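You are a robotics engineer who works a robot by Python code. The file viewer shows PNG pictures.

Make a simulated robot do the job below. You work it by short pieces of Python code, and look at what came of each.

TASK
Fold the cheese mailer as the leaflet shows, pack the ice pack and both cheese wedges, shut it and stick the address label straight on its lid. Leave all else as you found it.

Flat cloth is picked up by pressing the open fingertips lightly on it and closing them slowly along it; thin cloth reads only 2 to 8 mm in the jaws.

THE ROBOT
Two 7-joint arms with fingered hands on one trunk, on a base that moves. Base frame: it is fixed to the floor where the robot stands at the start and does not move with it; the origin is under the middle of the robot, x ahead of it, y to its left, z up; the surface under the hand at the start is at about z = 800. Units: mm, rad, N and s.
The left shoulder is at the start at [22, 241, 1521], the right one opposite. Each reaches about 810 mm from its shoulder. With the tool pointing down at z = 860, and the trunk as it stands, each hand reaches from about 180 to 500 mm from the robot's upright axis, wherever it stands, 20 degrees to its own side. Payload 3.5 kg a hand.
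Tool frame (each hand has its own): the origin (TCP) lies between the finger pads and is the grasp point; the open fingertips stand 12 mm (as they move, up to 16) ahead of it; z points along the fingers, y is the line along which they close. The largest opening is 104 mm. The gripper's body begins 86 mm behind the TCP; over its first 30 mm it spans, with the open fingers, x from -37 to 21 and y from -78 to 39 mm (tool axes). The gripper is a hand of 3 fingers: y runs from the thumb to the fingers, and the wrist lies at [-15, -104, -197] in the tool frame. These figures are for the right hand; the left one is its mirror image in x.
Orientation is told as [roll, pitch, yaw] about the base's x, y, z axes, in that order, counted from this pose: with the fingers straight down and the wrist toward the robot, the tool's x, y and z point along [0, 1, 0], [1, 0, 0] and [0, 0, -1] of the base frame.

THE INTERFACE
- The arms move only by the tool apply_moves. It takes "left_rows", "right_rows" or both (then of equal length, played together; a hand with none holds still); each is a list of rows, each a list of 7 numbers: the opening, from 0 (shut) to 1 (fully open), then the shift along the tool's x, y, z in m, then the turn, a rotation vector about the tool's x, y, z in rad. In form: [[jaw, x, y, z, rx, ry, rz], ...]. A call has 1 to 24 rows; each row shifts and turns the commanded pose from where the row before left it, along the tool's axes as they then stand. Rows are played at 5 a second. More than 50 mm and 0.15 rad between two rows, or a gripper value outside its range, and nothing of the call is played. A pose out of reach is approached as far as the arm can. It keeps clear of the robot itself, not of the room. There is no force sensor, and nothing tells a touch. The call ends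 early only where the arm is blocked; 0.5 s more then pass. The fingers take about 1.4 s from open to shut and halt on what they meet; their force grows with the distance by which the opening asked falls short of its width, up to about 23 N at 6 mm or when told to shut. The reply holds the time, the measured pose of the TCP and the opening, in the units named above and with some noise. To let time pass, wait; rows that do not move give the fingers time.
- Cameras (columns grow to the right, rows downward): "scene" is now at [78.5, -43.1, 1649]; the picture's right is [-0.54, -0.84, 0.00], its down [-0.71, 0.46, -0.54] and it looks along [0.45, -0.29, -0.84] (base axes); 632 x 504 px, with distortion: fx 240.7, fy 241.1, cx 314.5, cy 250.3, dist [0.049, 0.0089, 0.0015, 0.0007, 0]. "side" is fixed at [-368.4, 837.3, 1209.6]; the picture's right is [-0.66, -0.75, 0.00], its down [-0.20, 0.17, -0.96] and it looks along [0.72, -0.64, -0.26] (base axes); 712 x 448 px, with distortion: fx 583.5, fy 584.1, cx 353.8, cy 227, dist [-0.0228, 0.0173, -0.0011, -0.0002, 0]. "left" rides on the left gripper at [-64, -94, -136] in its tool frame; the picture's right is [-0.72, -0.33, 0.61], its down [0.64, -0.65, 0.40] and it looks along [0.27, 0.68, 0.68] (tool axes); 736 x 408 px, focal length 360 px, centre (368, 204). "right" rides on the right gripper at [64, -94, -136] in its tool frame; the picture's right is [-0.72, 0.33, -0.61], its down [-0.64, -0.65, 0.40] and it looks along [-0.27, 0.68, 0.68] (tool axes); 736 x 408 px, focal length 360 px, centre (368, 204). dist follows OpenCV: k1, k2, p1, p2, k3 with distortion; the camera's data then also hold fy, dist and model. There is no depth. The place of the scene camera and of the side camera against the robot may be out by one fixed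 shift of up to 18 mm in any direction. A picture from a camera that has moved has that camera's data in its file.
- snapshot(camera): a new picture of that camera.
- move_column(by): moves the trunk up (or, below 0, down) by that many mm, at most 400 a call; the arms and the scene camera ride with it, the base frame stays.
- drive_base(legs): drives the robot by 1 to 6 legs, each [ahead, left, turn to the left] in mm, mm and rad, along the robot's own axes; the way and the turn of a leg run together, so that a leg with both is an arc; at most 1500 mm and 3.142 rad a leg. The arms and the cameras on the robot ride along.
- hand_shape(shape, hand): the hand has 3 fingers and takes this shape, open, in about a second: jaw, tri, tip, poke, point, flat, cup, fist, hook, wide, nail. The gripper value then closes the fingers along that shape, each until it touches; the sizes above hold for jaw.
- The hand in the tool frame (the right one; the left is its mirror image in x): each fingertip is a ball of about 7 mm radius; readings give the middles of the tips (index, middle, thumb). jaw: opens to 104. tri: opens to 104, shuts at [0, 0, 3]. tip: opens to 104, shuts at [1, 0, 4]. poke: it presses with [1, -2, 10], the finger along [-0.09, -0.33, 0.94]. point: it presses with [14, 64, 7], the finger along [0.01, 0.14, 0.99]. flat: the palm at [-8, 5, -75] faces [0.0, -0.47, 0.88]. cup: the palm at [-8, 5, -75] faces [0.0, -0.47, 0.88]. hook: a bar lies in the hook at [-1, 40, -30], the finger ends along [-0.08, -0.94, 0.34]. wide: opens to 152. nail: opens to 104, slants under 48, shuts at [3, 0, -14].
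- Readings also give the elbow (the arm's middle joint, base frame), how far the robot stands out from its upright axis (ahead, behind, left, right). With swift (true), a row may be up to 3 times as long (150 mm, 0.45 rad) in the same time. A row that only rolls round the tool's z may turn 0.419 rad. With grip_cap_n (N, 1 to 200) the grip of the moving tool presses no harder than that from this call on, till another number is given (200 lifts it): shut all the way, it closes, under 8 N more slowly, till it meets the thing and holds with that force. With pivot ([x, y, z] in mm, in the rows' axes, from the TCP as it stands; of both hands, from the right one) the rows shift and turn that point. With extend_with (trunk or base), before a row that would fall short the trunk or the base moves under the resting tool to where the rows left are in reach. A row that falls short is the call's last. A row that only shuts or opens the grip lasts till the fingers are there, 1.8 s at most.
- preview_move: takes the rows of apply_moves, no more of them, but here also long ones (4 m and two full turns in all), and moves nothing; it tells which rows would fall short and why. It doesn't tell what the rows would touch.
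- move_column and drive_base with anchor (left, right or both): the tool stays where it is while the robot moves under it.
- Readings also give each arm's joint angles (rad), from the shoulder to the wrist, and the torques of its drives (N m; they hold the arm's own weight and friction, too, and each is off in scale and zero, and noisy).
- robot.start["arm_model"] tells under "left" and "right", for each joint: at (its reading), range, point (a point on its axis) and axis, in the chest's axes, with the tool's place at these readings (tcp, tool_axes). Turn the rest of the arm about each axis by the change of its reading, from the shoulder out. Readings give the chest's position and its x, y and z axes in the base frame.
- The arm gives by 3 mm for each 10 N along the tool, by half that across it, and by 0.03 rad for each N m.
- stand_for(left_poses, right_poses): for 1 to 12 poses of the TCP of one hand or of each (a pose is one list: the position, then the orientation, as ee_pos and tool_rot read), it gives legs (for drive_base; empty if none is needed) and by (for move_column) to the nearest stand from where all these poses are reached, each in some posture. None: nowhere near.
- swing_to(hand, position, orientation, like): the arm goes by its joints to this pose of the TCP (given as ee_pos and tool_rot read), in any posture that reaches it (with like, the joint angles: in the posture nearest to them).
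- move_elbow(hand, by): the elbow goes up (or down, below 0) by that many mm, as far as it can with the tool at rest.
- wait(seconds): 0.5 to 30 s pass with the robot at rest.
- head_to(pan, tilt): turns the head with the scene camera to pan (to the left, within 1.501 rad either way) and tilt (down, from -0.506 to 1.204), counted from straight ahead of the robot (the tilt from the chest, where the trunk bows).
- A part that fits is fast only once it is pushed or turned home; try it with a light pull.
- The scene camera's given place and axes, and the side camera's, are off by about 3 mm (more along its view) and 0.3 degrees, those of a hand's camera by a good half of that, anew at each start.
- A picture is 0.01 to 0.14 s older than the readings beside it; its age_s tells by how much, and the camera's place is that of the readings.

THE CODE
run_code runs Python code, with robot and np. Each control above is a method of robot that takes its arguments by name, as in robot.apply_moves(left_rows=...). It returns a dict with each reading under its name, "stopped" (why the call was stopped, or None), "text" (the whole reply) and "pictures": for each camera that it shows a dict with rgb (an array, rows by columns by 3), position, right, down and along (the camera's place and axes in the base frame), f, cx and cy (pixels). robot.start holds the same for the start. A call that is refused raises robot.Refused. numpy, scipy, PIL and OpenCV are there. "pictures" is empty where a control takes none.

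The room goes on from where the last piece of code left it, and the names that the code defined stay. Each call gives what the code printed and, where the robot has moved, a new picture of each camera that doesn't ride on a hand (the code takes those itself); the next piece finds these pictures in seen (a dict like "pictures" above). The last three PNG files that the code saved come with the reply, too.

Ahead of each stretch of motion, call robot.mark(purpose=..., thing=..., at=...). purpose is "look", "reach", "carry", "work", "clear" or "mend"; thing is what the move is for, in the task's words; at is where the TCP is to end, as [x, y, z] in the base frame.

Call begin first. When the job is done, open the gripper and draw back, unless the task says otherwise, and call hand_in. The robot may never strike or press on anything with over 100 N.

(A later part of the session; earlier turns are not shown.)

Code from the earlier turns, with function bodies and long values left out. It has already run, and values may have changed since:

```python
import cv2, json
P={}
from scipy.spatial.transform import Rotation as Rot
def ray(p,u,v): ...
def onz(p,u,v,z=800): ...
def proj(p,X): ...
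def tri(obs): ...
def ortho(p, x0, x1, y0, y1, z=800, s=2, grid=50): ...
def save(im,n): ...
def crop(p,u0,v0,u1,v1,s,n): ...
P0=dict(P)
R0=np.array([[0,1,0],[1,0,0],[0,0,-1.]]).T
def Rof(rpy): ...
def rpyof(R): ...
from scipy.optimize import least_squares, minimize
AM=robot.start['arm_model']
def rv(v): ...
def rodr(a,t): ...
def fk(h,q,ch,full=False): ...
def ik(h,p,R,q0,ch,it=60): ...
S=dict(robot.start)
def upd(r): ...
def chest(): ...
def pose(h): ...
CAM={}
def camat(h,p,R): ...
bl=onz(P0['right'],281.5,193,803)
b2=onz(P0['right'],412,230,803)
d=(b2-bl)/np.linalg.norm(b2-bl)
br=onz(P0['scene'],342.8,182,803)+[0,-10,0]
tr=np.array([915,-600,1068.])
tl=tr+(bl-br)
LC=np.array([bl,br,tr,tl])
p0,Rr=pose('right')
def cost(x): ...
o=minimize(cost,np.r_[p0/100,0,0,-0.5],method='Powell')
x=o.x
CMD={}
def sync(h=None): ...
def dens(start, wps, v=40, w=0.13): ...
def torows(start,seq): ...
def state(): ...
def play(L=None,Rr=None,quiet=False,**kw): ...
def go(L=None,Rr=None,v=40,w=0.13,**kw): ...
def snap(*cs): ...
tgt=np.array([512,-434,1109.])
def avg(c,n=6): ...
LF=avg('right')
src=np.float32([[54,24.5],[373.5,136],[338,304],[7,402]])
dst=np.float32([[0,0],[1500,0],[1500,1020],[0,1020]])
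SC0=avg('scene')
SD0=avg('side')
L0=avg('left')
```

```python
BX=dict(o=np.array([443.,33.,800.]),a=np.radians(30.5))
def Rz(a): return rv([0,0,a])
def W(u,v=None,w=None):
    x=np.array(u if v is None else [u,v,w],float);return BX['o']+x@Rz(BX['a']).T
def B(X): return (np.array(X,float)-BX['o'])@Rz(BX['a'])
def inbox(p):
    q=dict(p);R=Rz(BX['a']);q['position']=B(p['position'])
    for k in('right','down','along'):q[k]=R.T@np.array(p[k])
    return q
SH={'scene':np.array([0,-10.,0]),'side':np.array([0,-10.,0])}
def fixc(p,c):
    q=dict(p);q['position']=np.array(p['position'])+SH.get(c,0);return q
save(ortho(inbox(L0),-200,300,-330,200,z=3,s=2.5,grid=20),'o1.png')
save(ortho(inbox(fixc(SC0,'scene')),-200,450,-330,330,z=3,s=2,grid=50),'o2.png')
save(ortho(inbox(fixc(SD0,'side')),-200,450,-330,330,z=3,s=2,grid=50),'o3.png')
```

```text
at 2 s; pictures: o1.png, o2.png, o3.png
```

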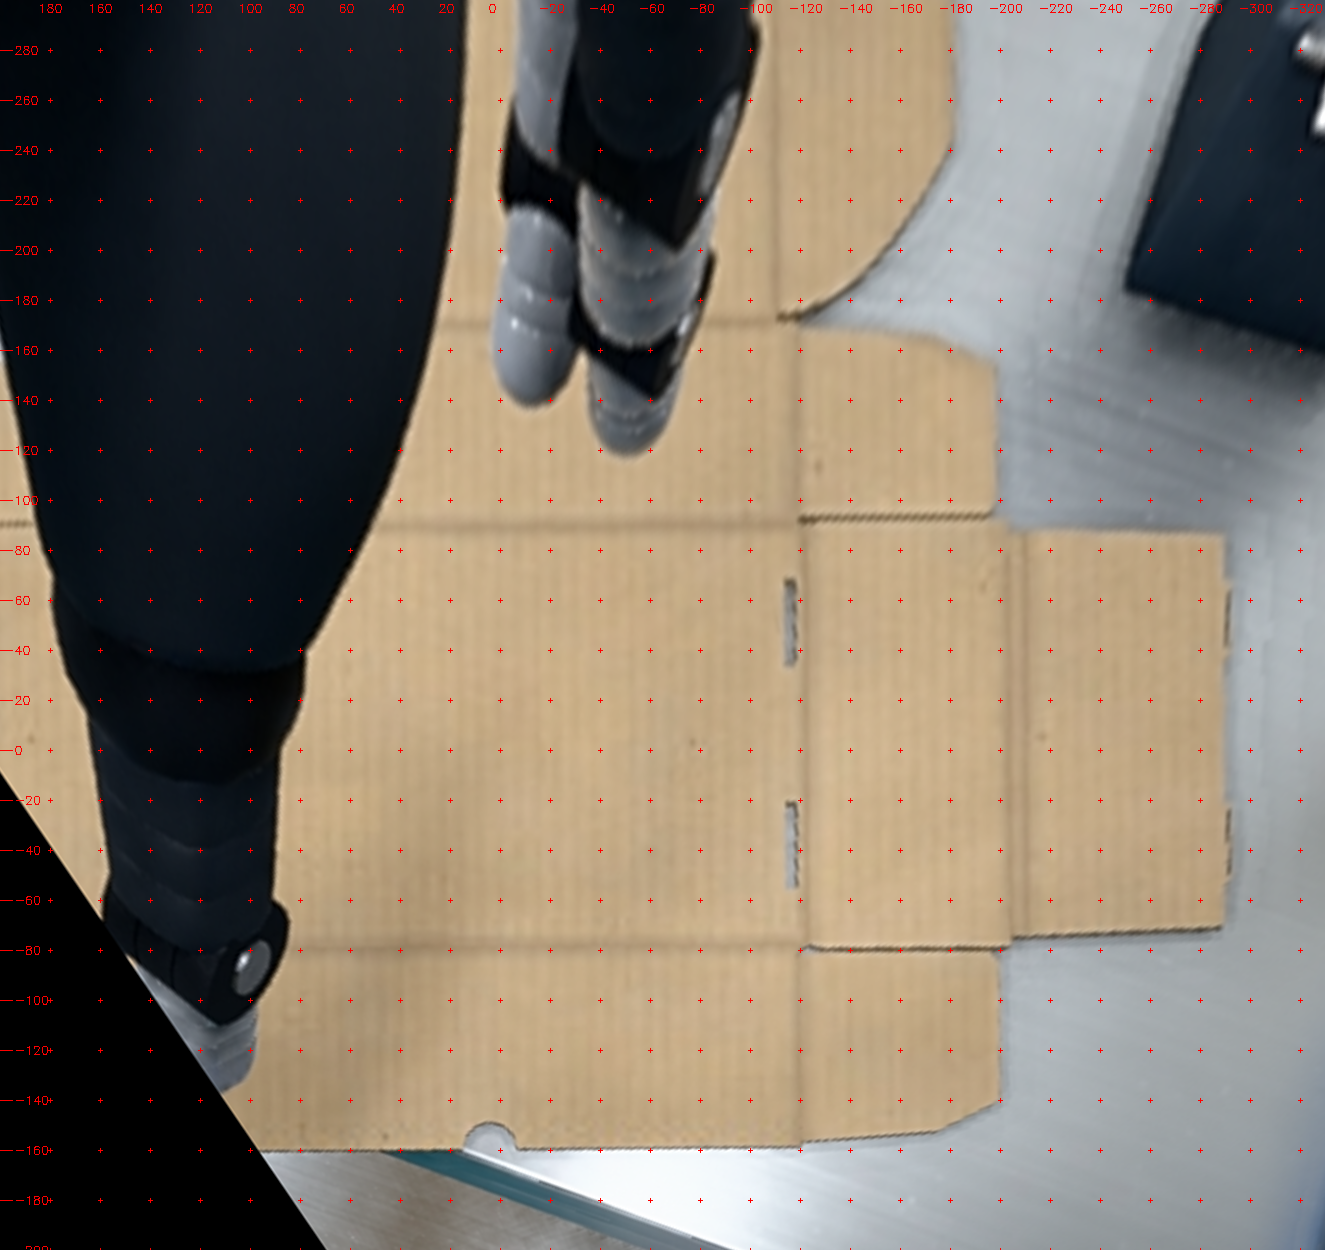

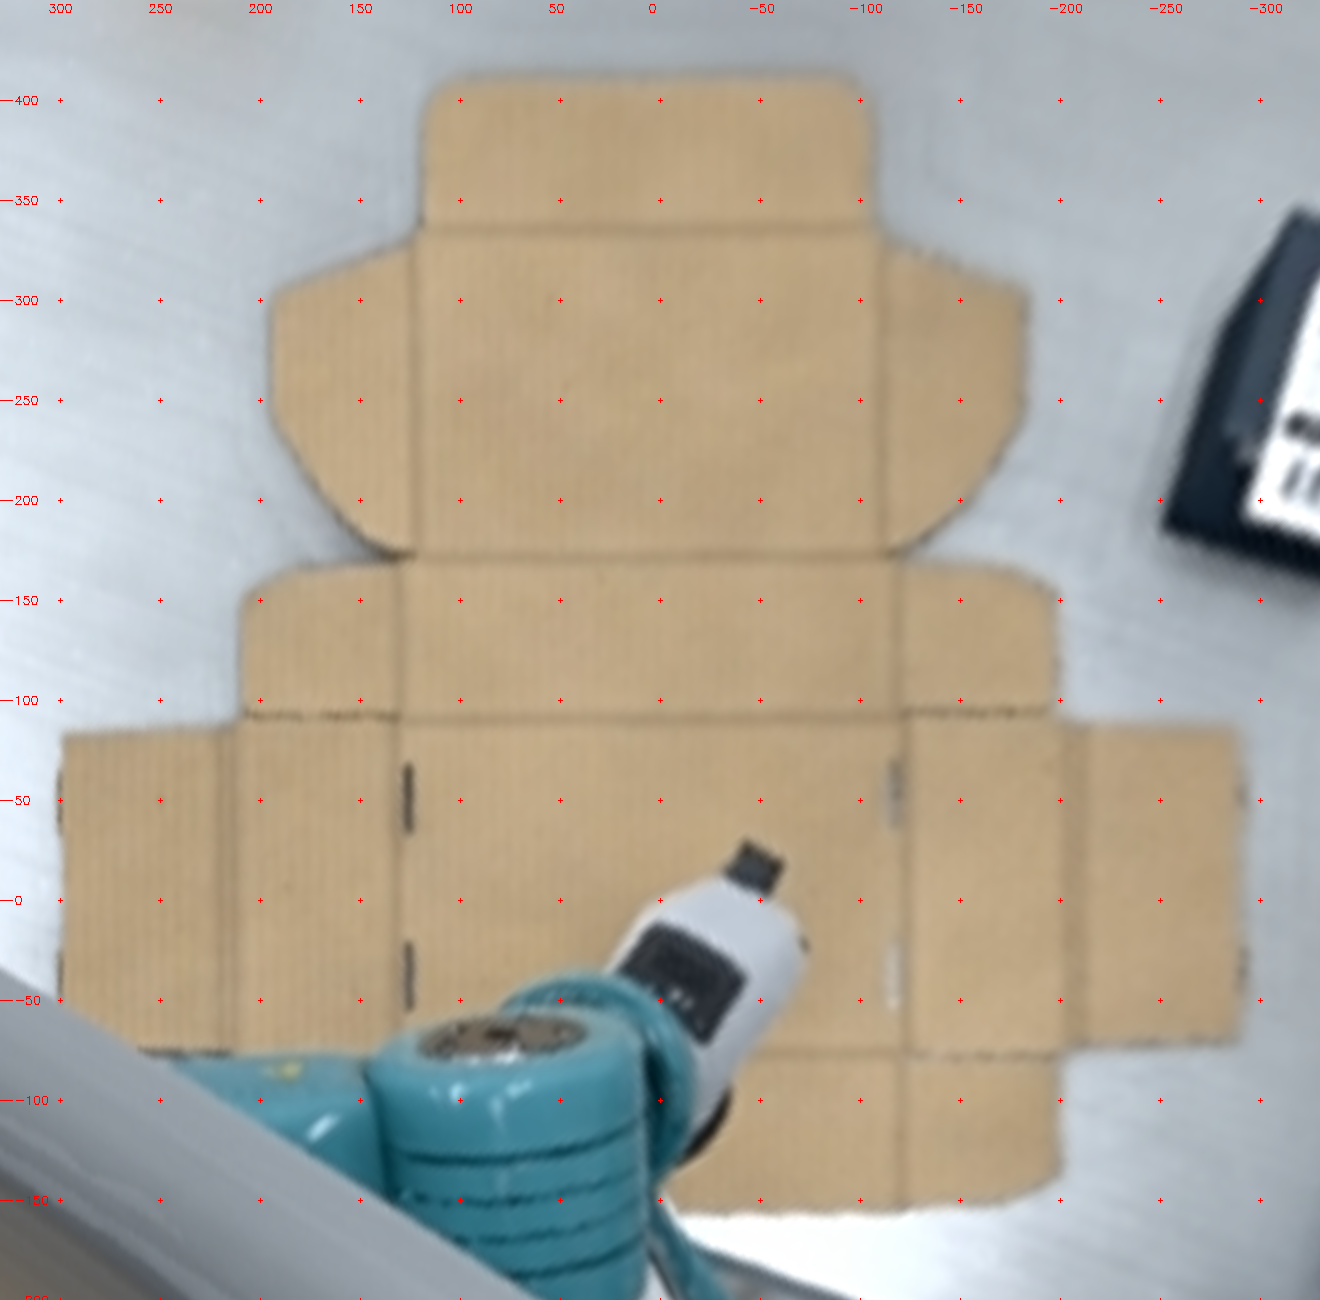

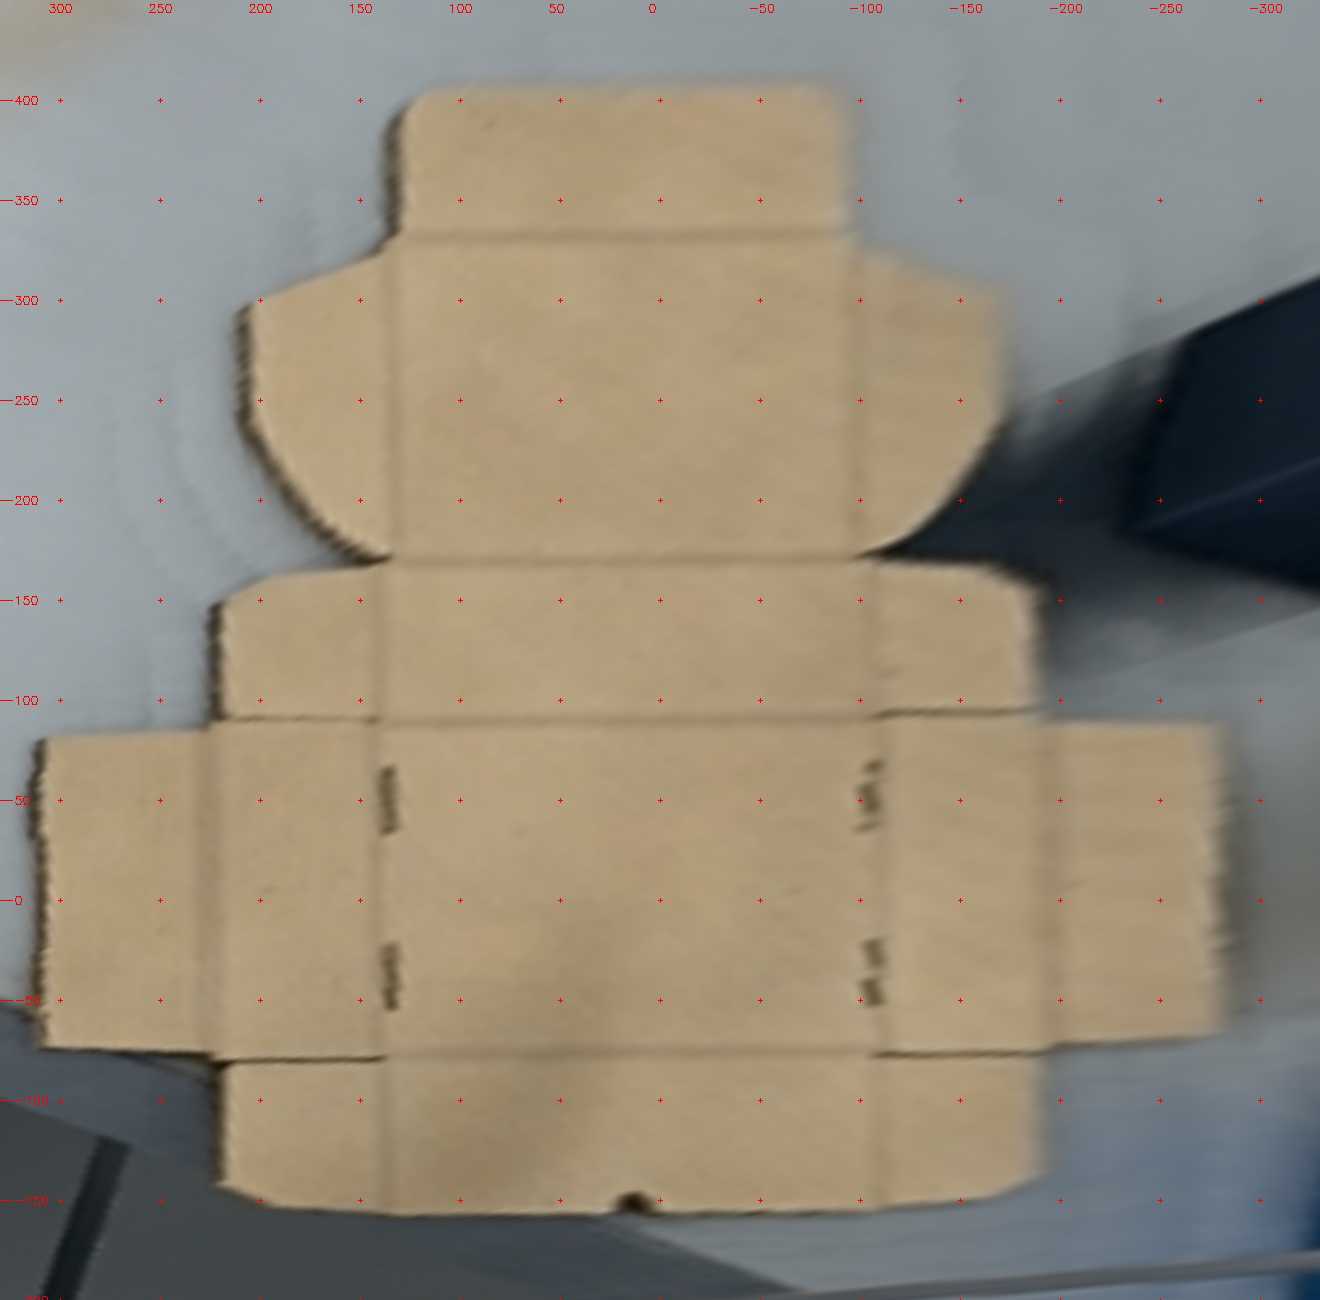

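```python
BX['o']=W(6.5,4.5,0);BX['a']=np.radians(30.9);print(BX)
def ori(yaw=0,tilt=0,side=0,phi=0):
    # box-frame orientation: yaw (deg) about w; tilt: fingers lean toward tool +y ; side: lean about tool y; phi: then turned about v (top toward robot)
    R=rv([0,-np.radians(phi),0])@Rz(np.radians(yaw))@rv([0,-np.radians(tilt),0])@rv([np.radians(side),0,0])@R0
    return Rz(BX['a'])@R
def pz(p,R): return list(map(float,p))+list(map(float,rpyof(R)))
Lp=[(W(-150,80,15),ori(0)),(W(-40,80,75),ori(0)),(W(215,150,15),ori(-45,10)),(W(190,150,60),ori(-60,30,0,20)),(W(40,150,120),ori(-90,50,0,100)),(W(0,275,15),ori(-90)),(W(0,100,170),ori(-90)),(W(0,120,30),ori(-90))]
Rp=[(W(0,-60,10),ori(30)),(W(0,-275,15),ori(90)),(W(0,-100,170),ori(90)),(W(0,-120,30),ori(90))]
r=robot.stand_for(left_poses=[pz(*a) for a in Lp],right_poses=[pz(*a) for a in Rp[:1]]);print(r['text'])
r=robot.stand_for(left_poses=[pz(*a) for a in Lp],right_poses=[pz(*a) for a in Rp]);print(r['text'])
def chat(x,y,a,z): return (np.array([x,y,z],float),Rz(a))
for st in [(0,0,0,1300),(40,-20,0.19,1300),(80,-120,0.45,1300),(110,-160,0.54,1280)]:
    ch=chat(*st);print(st)
    for h,ps in(('left',Lp),('right',Rp)):
        q=S[h+'_joint angles']
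        for p,R in ps:
            q,e,ea=ik(h,p,R,q,ch,150);print('  ',h,np.round(B(p)),round(e),round(ea,2),np.round(q,2))
```

```text
{'o': array([446.31666691,  40.17633058, 800.        ]), 'a': np.float64(0.5393067388662478)}
legs: [[-75.0, 75.0, 0.0]]
by: -400.0
legs: [[-75.0, -150.0, 0.0], [0.0, 0.0, 0.524]]
by: -500.0
(0, 0, 0, 1300)
   left [-150.   80.   15.] 0 0.0 [-0.13 -0.04 -0.89  1.77 -0.76 -1.59  1.35]
   left [-40.  80.  75.] 0 0.0 [ 0.07 -0.01 -0.68  1.87 -0.57 -1.66  1.09]
   left [215. 150.  15.] 0 0.0 [ 0.52  0.59 -0.76  1.16  0.68 -0.49  0.16]
   left [190. 150.  60.] 0 0.0 [ 0.25  0.69 -0.68  1.31  0.35  0.19  0.07]
   left [ 40. 150. 120.] 0 0.0 [-0.1   0.74 -0.52  1.56 -0.35  0.71 -0.9 ]
   left [  0. 275.  15.] 0 0.0 [ 0.82  1.2  -1.72  1.83  1.39 -0.24 -0.53]
   left [ -0. 100. 170.] 0 0.0 [ 1.1   0.9  -1.46  2.01  1.13 -0.82  0.11]
   left [  0. 120.  30.] 0 0.0 [ 0.88  0.82 -1.58  1.71  1.   -0.51 -0.01]
   right [ -0. -60.  10.] 0 0.0 [ 0.71  0.2  -1.05  1.07  0.99 -0.78 -0.47]
   right [  -0. -275.   15.] 69 0.79 [ 1.38  0.42 -2.25  1.26  1.26 -0.25 -0.47]
   right [   0. -100.  170.] 45 0.58 [ 1.7   0.39 -2.25  1.74  1.26 -0.3  -0.39]
   right [  -0. -120.   30.] 52 0.56 [ 1.4   0.36 -2.25  1.46  1.26 -0.22 -0.62]
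(40, -20, 0.19, 1300)
   left [-150.   80.   15.] 0 0.0 [-0.17  0.   -1.    1.81 -0.76 -1.54  1.28]
   left [-40.  80.  75.] 0 0.0 [ 0.04 -0.01 -0.79  1.89 -0.56 -1.62  1.02]
   left [215. 150.  15.] 0 0.0 [ 0.62  0.48 -0.9   1.1   0.8  -0.48  0.01]
   left [190. 150.  60.] 0 0.0 [ 0.52  0.69 -1.11  1.25  0.68  0.28 -0.12]
   left [ 40. 150. 120.] 0 0.0 [ 0.26  0.85 -1.04  1.52 -0.02  0.74 -1.11]
   left [  0. 275.  15.] 0 0.0 [ 1.22  1.03 -2.18  1.78  1.82 -0.17 -0.9 ]
   left [ -0. 100. 170.] 0 0.0 [ 1.5   0.73 -1.95  1.99  1.24 -0.57  0.16]
   left [  0. 120.  30.] 0 0.0 [ 1.23  0.64 -2.06  1.69  1.03 -0.3   0.13]
   right [ -0. -60.  10.] 0 0.0 [ 0.46  0.41 -0.89  1.48  0.7  -0.86 -0.16]
   right [  -0. -275.   15.] 20 0.11 [ 0.92  0.39 -0.89  0.5   1.52 -1.39 -2.06]
   right [   0. -100.  170.] 0 0.0 [ 0.91  0.44 -0.88  1.32  1.52 -1.54 -1.26]
   right [  -0. -120.   30.] 0 0.0 [ 0.82  0.3  -0.93  0.84  1.47 -1.36 -1.68]
(80, -120, 0.45, 1300)
   left [-150.   80.   15.] 0 0.0 [-0.16  0.25 -0.99  2.01 -0.57 -1.4   1.11]
   left [-40.  80.  75.] 0 0.0 [ 0.1   0.17 -0.81  1.98 -0.32 -1.53  0.88]
   left [215. 150.  15.] 0 0.0 [ 0.86  0.23 -0.97  0.53  1.61 -0.52 -0.99]
   left [190. 150.  60.] 0 0.0 [ 0.53  0.3  -0.42  0.79  2.1  -0.77 -2.15]
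   left [ 40. 150. 120.] 0 0.0 [ 0.82  0.77 -1.72  1.17  0.24  1.1  -1.13]
   left [  0. 275.  15.] 0 0.0 [ 1.34  0.83 -2.3   1.42 -0.42  0.48  1.28]
   left [ -0. 100. 170.] 0 0.0 [ 1.82  0.52 -2.39  1.82 -0.82  0.3   2.24]
   left [  0. 120.  30.] 0 0.0 [ 1.36  0.53 -2.24  1.5  -0.88  0.29  1.98]
   right [ -0. -60.  10.] 0 0.0 [ 0.23  0.32 -0.71  1.65  0.33 -0.98  0.1 ]
   right [  -0. -275.   15.] 0 0.0 [ 0.66  0.67 -0.84  0.99  1.64 -1.28 -1.71]
   right [   0. -100.  170.] 0 0.0 [ 0.81  0.62 -0.92  1.66  1.48 -1.33 -0.89]
   right [  -0. -120.   30.] 0 0.0 [ 0.65  0.53 -0.97  1.3   1.45 -1.14 -1.26]
(110, -160, 0.54, 1280)
   left [-150.   80.   15.] 0 0.0 [-0.17  0.38 -0.95  2.15 -0.47 -1.39  1.01]
   left [-40.  80.  75.] 0 0.0 [ 0.12  0.26 -0.79  2.09 -0.2  -1.54  0.81]
   left [215. 150.  15.] 0 0.0 [ 0.9   0.2  -0.86  0.46  1.59 -0.64 -1.13]
   left [190. 150.  60.] 0 0.0 [ 0.61  0.3  -0.43  0.72  2.06 -0.88 -2.12]
   left [ 40. 150. 120.] 0 0.0 [ 0.9   0.77 -1.76  1.12  0.19  1.21 -1.04]
   left [  0. 275.  15.] 0 0.0 [ 1.43  0.8  -2.37  1.34 -0.34  0.62  1.18]
   left [ -0. 100. 170.] 0 0.0 [ 1.87  0.56 -2.38  1.81 -0.66  0.41  2.02]
   left [  0. 120.  30.] 0 0.0 [ 1.43  0.55 -2.27  1.51 -0.71  0.37  1.77]
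   right [ -0. -60.  10.] 0 0.0 [ 0.15  0.25 -0.66  1.77  0.18 -1.09  0.19]
   right [  -0. -275.   15.] 0 0.0 [ 0.49  0.79 -0.75  1.34  1.59 -1.2  -1.45]
   right [   0. -100.  170.] 0 0.0 [ 0.76  0.62 -0.85  1.81  1.38 -1.35 -0.69]
   right [  -0. -120.   30.] 0 0.0 [ 0.57  0.57 -0.9   1.51  1.33 -1.13 -1.03]
at 2 s; pictures: scene, side
```

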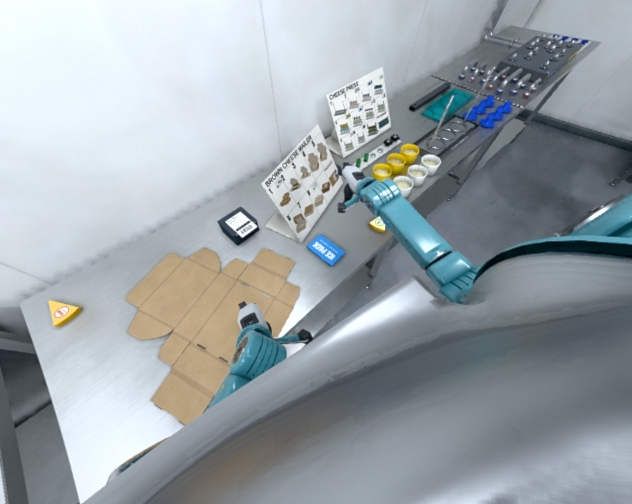

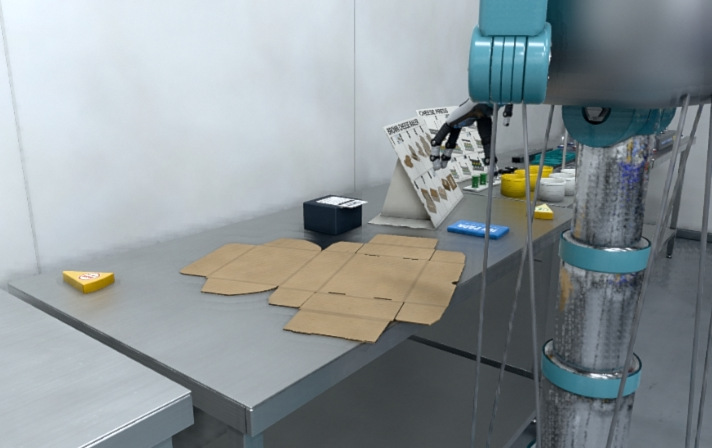

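```python
robot.mark(purpose='reach',thing='cheese mailer front wall',at=list(map(float,W(-165,85,70))))
r=upd(robot.hand_shape(shape='nail',hand='left'));print(S['left_fingertips'],S['left_finger_gap'])
go(L=[(W(-165,85,270),ori(-10),0.42,8)],Rr=[(W(30,-50,290),ori(45),1)],v=50,w=0.15)
print(S['left_fingertips'])
snap('side','left');A1=P['side'];A2=P['left']
crop(A1,380,60,540,220,6,'s.png');save(A2['rgb'],'l.png')
```

```text
[[-0.7, 57.8, 2.9], [9.5, -2.9, -42.3], [-0.1, -59.1, 1.8]] 103.1
left [271.0, 3.4, 1055.0] [-0.003, 0.003, 0.196] gap 69.4 err [  9.9 -25.  -15. ] [-0.004  0.002 -0.169] q [0.175, 0.169, -1.25, 1.878, -0.426, -1.676, 1.388]
right [505.4, -248.8, 1102.1] [-0.018, -0.274, 0.346] gap 103.6 err [   7.7 -261.5   12.1] [ 0.199 -0.205 -0.975] q [0.234, 0.641, -0.471, 1.66, 0.538, -0.663, 0.147]
[[-0.7, 38.1, 1.3], [8.9, -4.7, -46.9], [-0.2, -39.7, 1.0]]
at 4 s; pictures: scene, side, s.png, l.png
```

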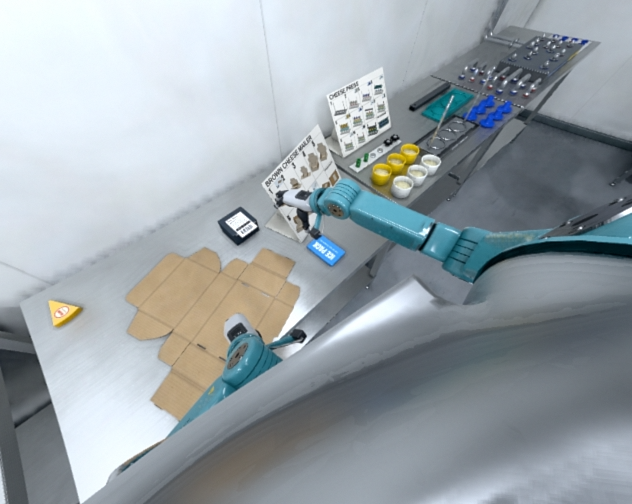

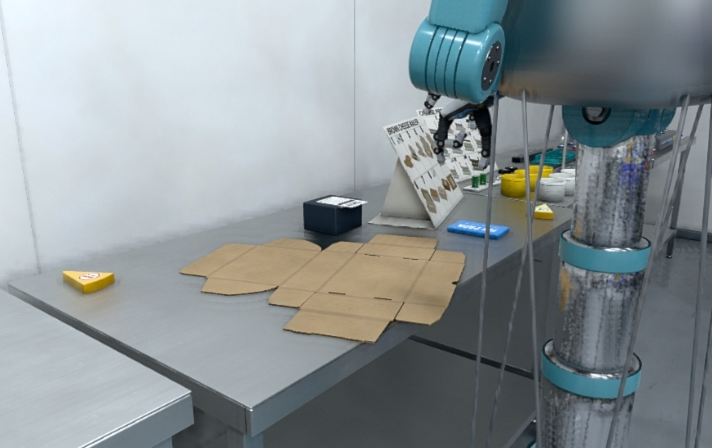

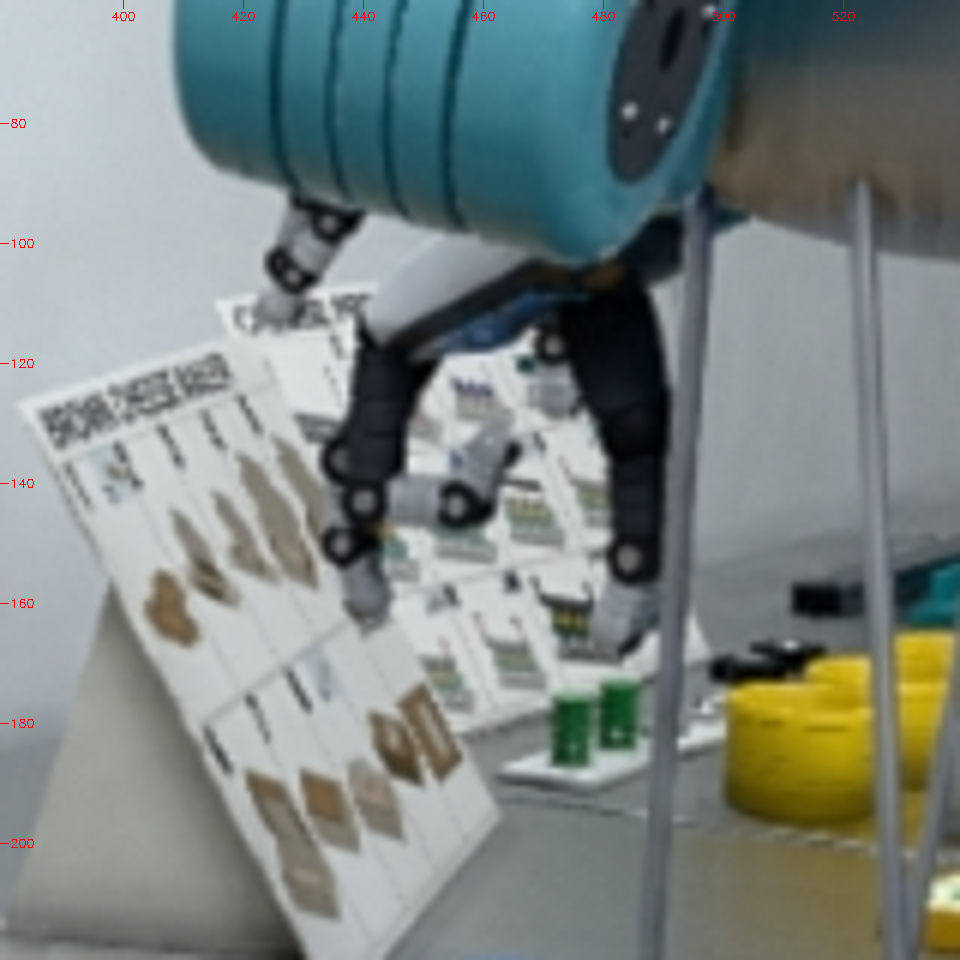

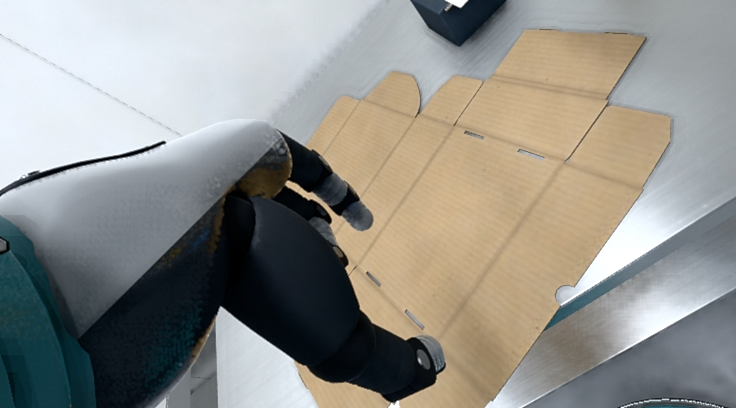

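```python
print(S['text'])
sync()
CMD['left'][2]=0.67
L=dens(CMD['left'],[(W(-165,85,270),ori(-10),0.42)],50,0.15)
print(robot.preview_move(left_rows=torows(CMD['left'],L))['text'])
Rr=dens(CMD['right'],[(W(30,-50,290),ori(45),1)],50,0.15)
print(robot.preview_move(right_rows=torows(CMD['right'],Rr))['text'])
```

```text
time: 4.4
left_ee_pos: [271.0, 3.4, 1055.0]
left_tool_rot: [-0.003, 0.003, 0.196]
left_finger_gap: 69.4
left_shape: nail
left_fingertips: [[-0.7, 38.1, 1.3], [8.9, -4.7, -46.9], [-0.2, -39.7, 1.0]]
left_joint angles: [0.175, 0.169, -1.25, 1.878, -0.426, -1.676, 1.388]
left_joint torques: [4.96, -3.45, 1.64, 3.26, -0.69, 0.18, 0.06]
left_elbow: [81.2, 265.2, 1223.9]
left hand out of reach, approached as far as the arm can: row 5 (row 5: the arm would meet the robot's body; short by 5.0 mm and 0.035 rad)
right_ee_pos: [505.4, -248.8, 1102.1]
right_tool_rot: [-0.018, -0.274, 0.346]
right_finger_gap: 103.6
right_shape: jaw
right_fingertips: [[5.5, 56.9, 3.5], [-10.8, 59.2, 3.6], [-0.1, -58.8, 1.4]]
right_joint angles: [0.234, 0.641, -0.471, 1.66, 0.538, -0.663, 0.147]
right_joint torques: [8.4, 3.9, 4.32, 4.55, 0.2, 0.71, 0.0]
right_elbow: [107.0, -408.5, 1284.4]
left joints allow a turn about the tool's z of: [5.061, 0.0]
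right joints allow a turn about the tool's z of: [1.222, -3.142]
trunk travel left (down, up): [-616.0, 139.0]
robot x, y, heading: [2.0, -0.9, 0.001]
stands out: [578.0, 240.0, 327.0, 486.0]
chest position: [1.0, 0.1, 1520.6]
chest axes: [[1.0, 0.0, -0.0042], [0.0, 1.0, 0.0], [0.0042, 0.0, 1.0]]
head pan, tilt: [-0.574, 1.002]
left hand would fall short: row 1, 2 (row 1: the arm would meet the robot's body; short by 16.0 mm and 0.087 rad; the last pose is in reach with the trunk moved by 50.0 mm; with extend_with the robot looks for a place from which the rows are in reach)
left fingertips at the last pose, as now bent (base frame): [[297.0, 42.0, 1069.0], [254.0, 35.0, 1117.0], [223.0, 14.0, 1068.0]]
every row is in reach
right fingertips at the last pose, as now bent (base frame): [[507.0, 71.0, 1089.0], [524.0, 68.0, 1088.0], [484.0, -44.0, 1089.0]]
at 4 s; pictures: scene, side
```

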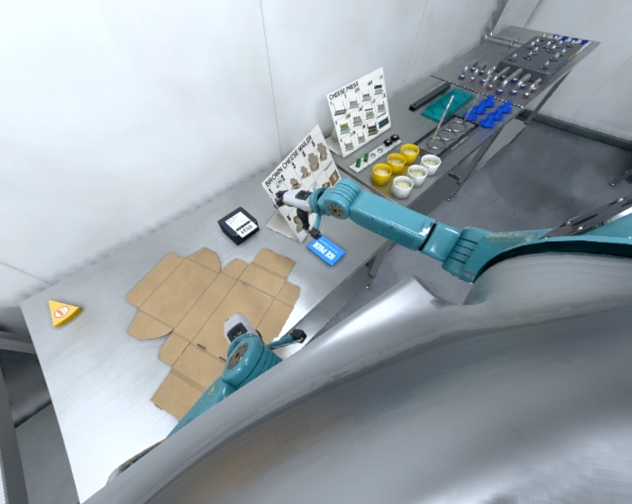

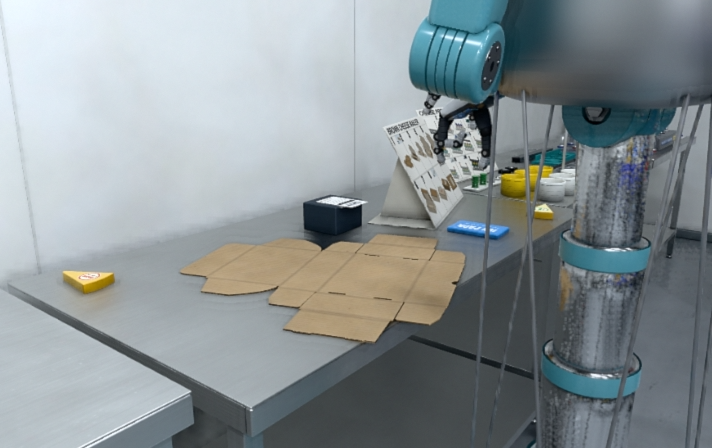

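```python
def play(L=None,Rr=None,quiet=False,check=True,**kw):
    seqs={h:list(s) for h,s in (('left',L),('right',Rr)) if s}
    n=max(len(s) for s in seqs.values())
    for s in seqs.values(): s+= [s[-1]]*(n-len(s))
    nch=int(np.ceil(n/24));sz=int(np.ceil(n/nch))
    for i in range(0,n,sz):
        a={h+'_rows':torows(CMD[h],s[i:i+sz]) for h,s in seqs.items()}
        if check:
            t=robot.preview_move(**a)['text']
            if 'fall short' in t:
                print('NOT PLAYED (chunk from row %d):'%i,t);return False
        r=upd(robot.apply_moves(**a,**kw))
        for h,s in seqs.items(): CMD[h]=list(s[i:i+sz][-1])
        if r['stopped'] or 'out of reach' in r['text']:
            print('STOPPED',r['stopped']);print([l for l in r['text'].split('\n') if 'reach' in l or 'block' in l or 'stop' in l]);state()
            for h in seqs: sync(h)
            return False
    if not quiet: state()
    return True
def prev(L=None,Rr=None,v=50,w=0.15):
    a={}
    sq={h:dens(CMD[h],x,v,w) for h,x in(('left',L),('right',Rr)) if x}
    n=max(len(s) for s in sq.values())
    for h,s in sq.items():
        s=s+[s[-1]]*(n-len(s))
        if n>24: s=[s[int(round(k))] for k in np.linspace(0,n-1,24)]
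        a[h+'_rows']=torows(CMD[h],s)
    print(n,robot.preview_move(**a)['text'])
def state():
    for h in ['left','right']:
        p,R=pose(h)
        print(h,'box',np.round(B(p),1),'gap',S[h+'_finger_gap'],'err',np.round((p-CMD[h][0])@Rz(BX['a']),1),np.round(Rot.from_matrix(R@CMD[h][1].T).as_rotvec(),3),'q',S[h+'_joint angles'])
def tips(h):
    p,R=pose(h);return B(p+np.array(S[h+'_fingertips'])@R.T)
upd(robot.head_to(pan=0.1,tilt=1.0))
r=upd(robot.move_column(by=-170));print(r['text']);sync()
```

```text
time: 8.5
left_ee_pos: [268.5, 3.7, 877.3]
left_tool_rot: [0.002, 0.026, 0.199]
left_finger_gap: 68.4
left_shape: nail
left_fingertips: [[-0.7, 28.3, -0.8], [9.0, -3.3, -58.3], [-1.0, -31.9, 3.0]]
left_joint angles: [0.236, 0.187, -1.312, 1.874, -0.384, -1.698, 1.454]
left_joint torques: [4.45, -2.92, 1.78, 3.23, -0.7, 0.27, 0.15]
left_elbow: [100.0, 266.8, 1056.8]
right_ee_pos: [504.6, -248.3, 930.4]
right_tool_rot: [-0.015, -0.28, 0.341]
right_finger_gap: 103.6
right_shape: jaw
right_fingertips: [[5.5, 56.9, 3.5], [-10.8, 59.2, 3.6], [-0.1, -58.8, 1.4]]
right_joint angles: [0.22, 0.656, -0.456, 1.707, 0.515, -0.658, 0.173]
right_joint torques: [7.98, 5.0, 4.32, 4.38, 0.2, 0.71, -0.02]
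right_elbow: [103.7, -414.7, 1114.9]
trunk travel left (down, up): [-446.0, 309.0]
robot x, y, heading: [2.0, -0.9, 0.001]
stands out: [577.0, 240.0, 329.0, 490.0]
chest position: [14.6, 1.1, 1353.9]
chest axes: [[0.9992, 0.0, -0.0398], [0.0, 1.0, -0.0001], [0.0398, 0.0001, 0.9992]]
head pan, tilt: [0.098, 0.998]
at 9 s; pictures: scene, side
```

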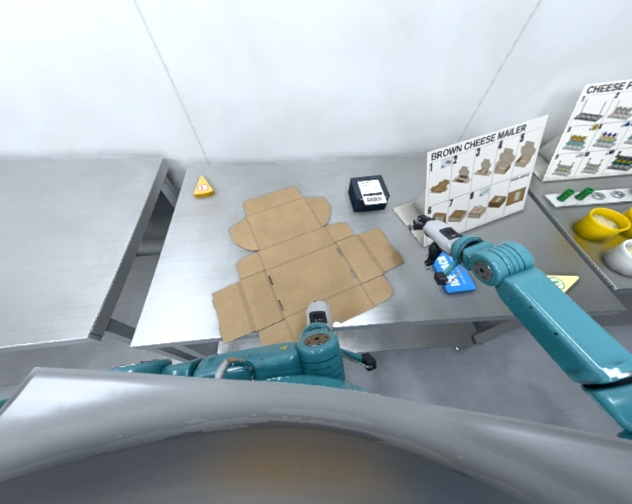

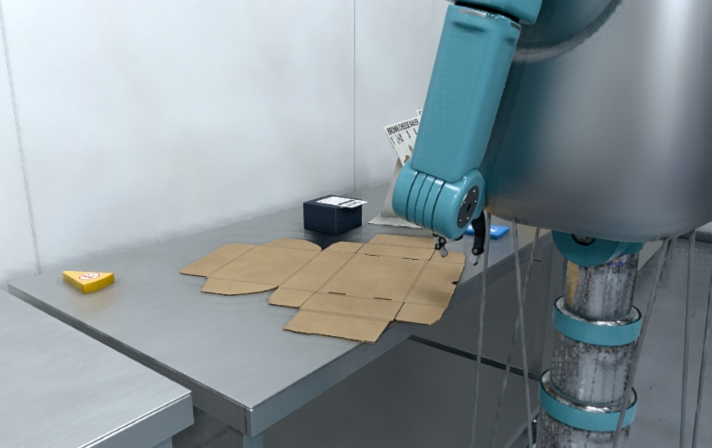

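```python
A1=avg('side',4);A2=avg('left',4);A3=avg('right',4);A4=avg('scene',4)
crop(A1,410,190,510,290,9,'s.png');crop(A2,280,120,520,408,3.5,'l.png');save(A3['rgb'],'r.png')
print(tips('left'))
prev(L=[(W(-170,95,40),ori(-25),0.42),(W(-150,95,-8),ori(-25),0.42),(W(-130,95,50),ori(-25),0.42),(W(-20,95,70),ori(-25),0.42)],Rr=[(W(30,-50,60),ori(45),1),(W(30,-50,10),ori(45),1)])
```

```text
[[-144.85690381   49.90616593   77.36261139]
 [-170.02583163   68.98612854  135.68396339]
 [-201.77612836   69.75005291   75.12832718]]
9 right hand would fall short: row 8 (row 8: the arm is stretched; short by 5.0 mm and 0.0 rad; the last pose is in reach with the trunk moved by -100.0 mm; with extend_with the robot looks for a place from which the rows are in reach)
left fingertips at the last pose, as now bent (base frame): [[408.0, 113.0, 871.0], [376.0, 120.0, 928.0], [349.0, 107.0, 867.0]]
right fingertips at the last pose, as now bent (base frame): [[507.0, 71.0, 809.0], [523.0, 68.0, 808.0], [484.0, -44.0, 810.0]]
at 9 s; pictures: scene, side, s.png, l.png, r.png
```

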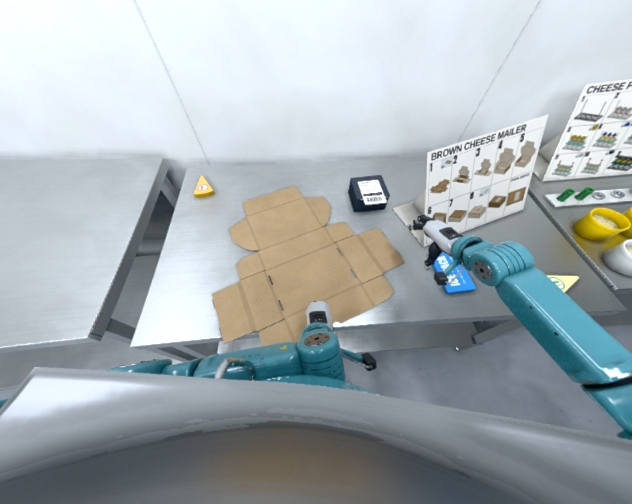

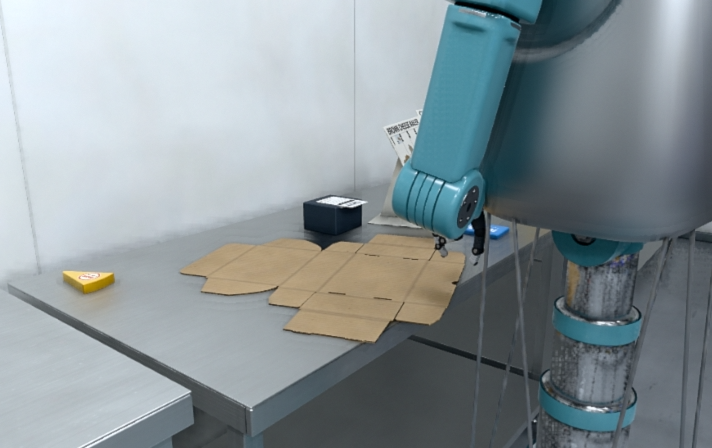

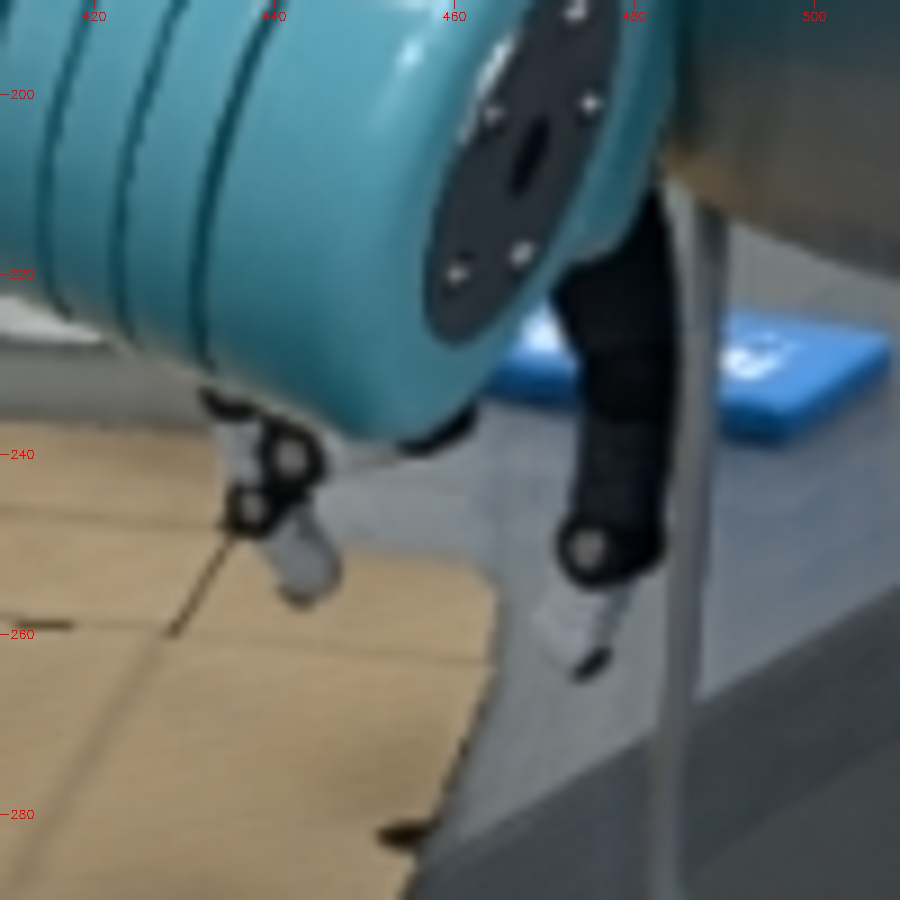

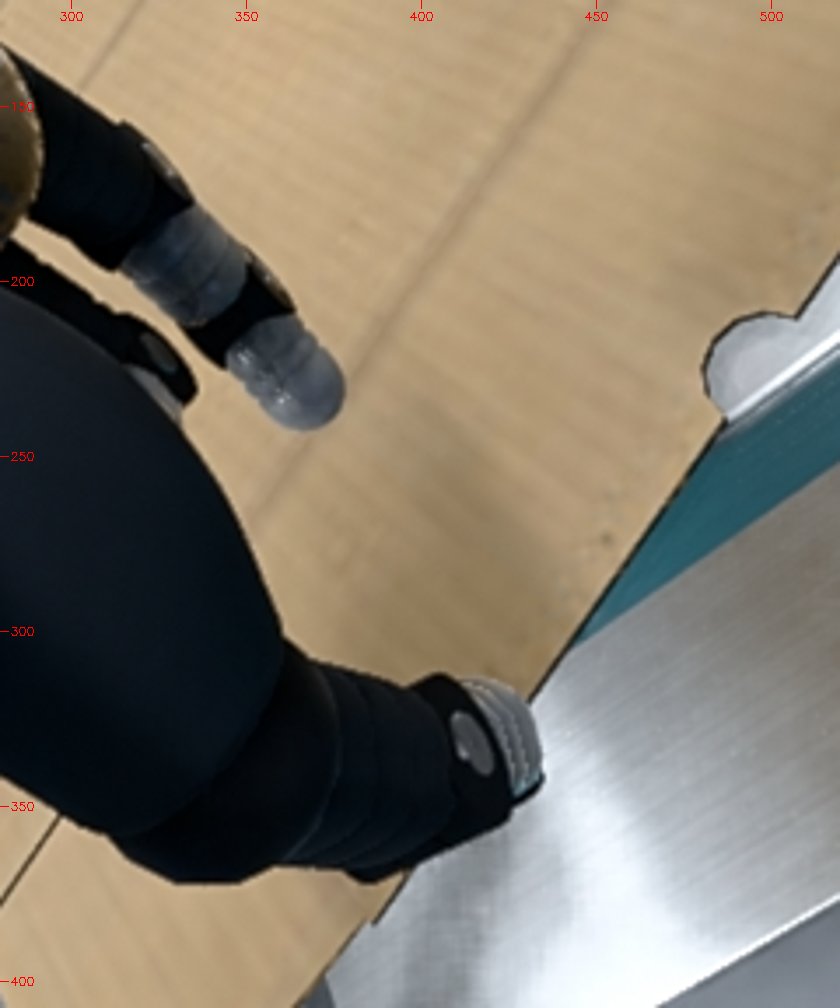

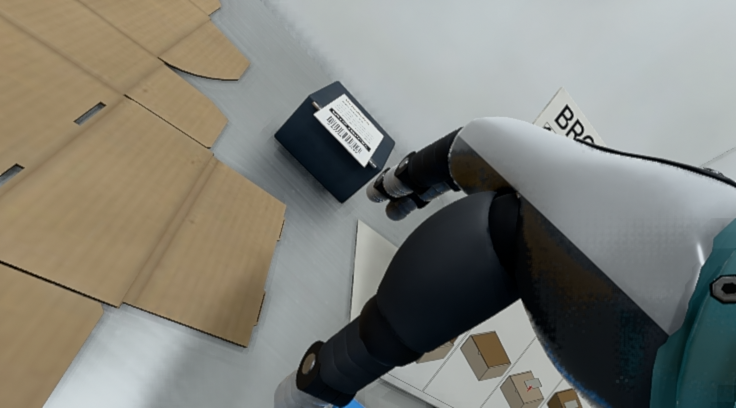

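```python
def at_tip(tipbox,R,t): return W(tipbox)-R@np.array(t,float)
TH=np.array([-1,-32,3.])
RL=ori(-25,12)
def arcF(th,r=68,off=8,v=92):
    t=np.radians(th);return np.array([-84-r*np.cos(t)-off*np.sin(t),v,1+r*np.sin(t)-off*np.cos(t)])
CMD['left'][2]=0.66
Lw=[(at_tip([-184,92,20],RL,TH),RL,0.66,7),(at_tip([-180,92,-9],RL,TH),RL,0.66,2)]
RH=ori(50,0,-10)
Rw=[(W(15,-65,50),RH,1),(W(15,-65,16),RH,1,2)]
prev(L=Lw,Rr=Rw)
prev(L=Lw+[(at_tip(arcF(t),RL,TH),RL,0.66) for t in (0,20,45,70,95,120)])
```

```text
10 every row is in reach
left fingertips at the last pose, as now bent (base frame): [[302.0, 33.0, 807.0], [258.0, 38.0, 856.0], [244.0, 27.0, 791.0]]
right fingertips at the last pose, as now bent (base frame): [[497.0, 51.0, 814.0], [513.0, 49.0, 816.0], [484.0, -66.0, 816.0]]
15 every row is in reach
left fingertips at the last pose, as now bent (base frame): [[408.0, 96.0, 880.0], [364.0, 101.0, 929.0], [350.0, 90.0, 864.0]]
at 9 s; pictures: scene, side
```

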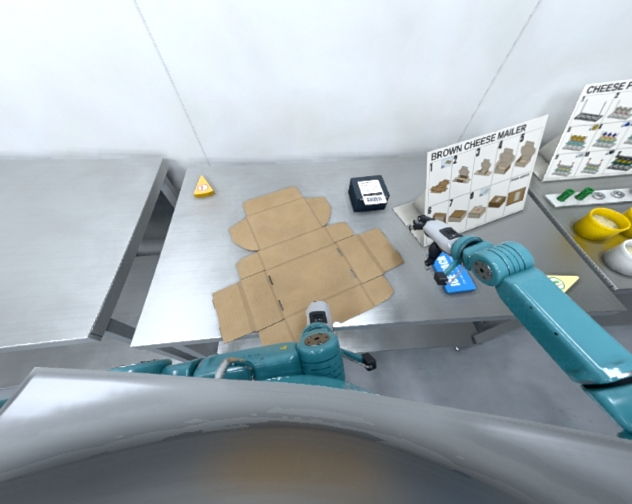

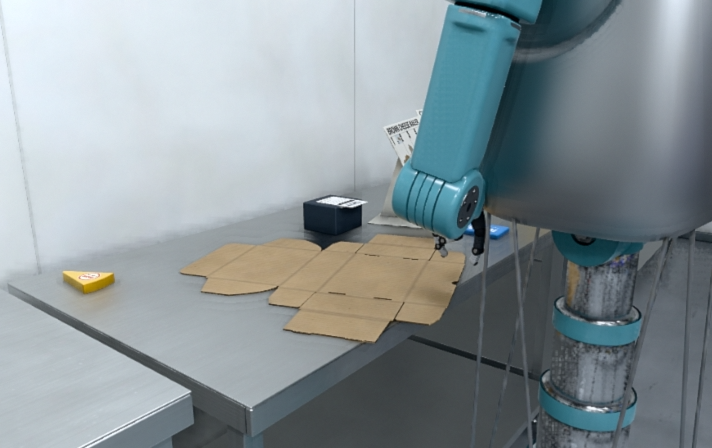

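```python
RL=ori(-25,15)
Lw=[(at_tip([-185,92,25],RL,TH),RL,0.66,7),(at_tip([-181,92,-5],RL,TH),RL,0.66,3)]
robot.mark(purpose='reach',thing='cheese mailer base and front wall',at=list(map(float,W(15,-65,16))))
go(L=Lw,Rr=Rw,v=45,w=0.15)
print(tips('left'),tips('right'),S['right_joint torques'])
snap('left','right');save(P['left']['rgb'],'l.png');save(P['right']['rgb'],'r.png')
```

```text
NOT PLAYED (chunk from row 0): left hand would fall short: row 1, 2, 3, 4, 5, 6, 7 (row 1: the arm would meet the robot's body; short by 7.0 mm and 0.035 rad; another posture of the arm reaches the last pose; with extend_with the robot looks for a place from which the rows are in reach)
left fingertips at the last pose, as now bent (base frame): [[300.0, 32.0, 814.0], [254.0, 38.0, 861.0], [243.0, 27.0, 795.0]]
right fingertips at the last pose, as now bent (base frame): [[497.0, 51.0, 814.0], [513.0, 49.0, 816.0], [484.0, -66.0, 816.0]]
[[-144.85690381   49.90616593   77.36261139]
 [-170.02583163   68.98612854  135.68396339]
 [-201.77612836   69.75005291   75.12832718]] [[ -42.47765913 -283.09048521  142.68203668]
 [ -43.56089356 -299.49831153  143.45652918]
 [-153.18113423 -266.52403961  112.80640314]] [7.98, 5.0, 4.32, 4.38, 0.2, 0.71, -0.02]
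at 9 s; pictures: scene, side, l.png, r.png
```

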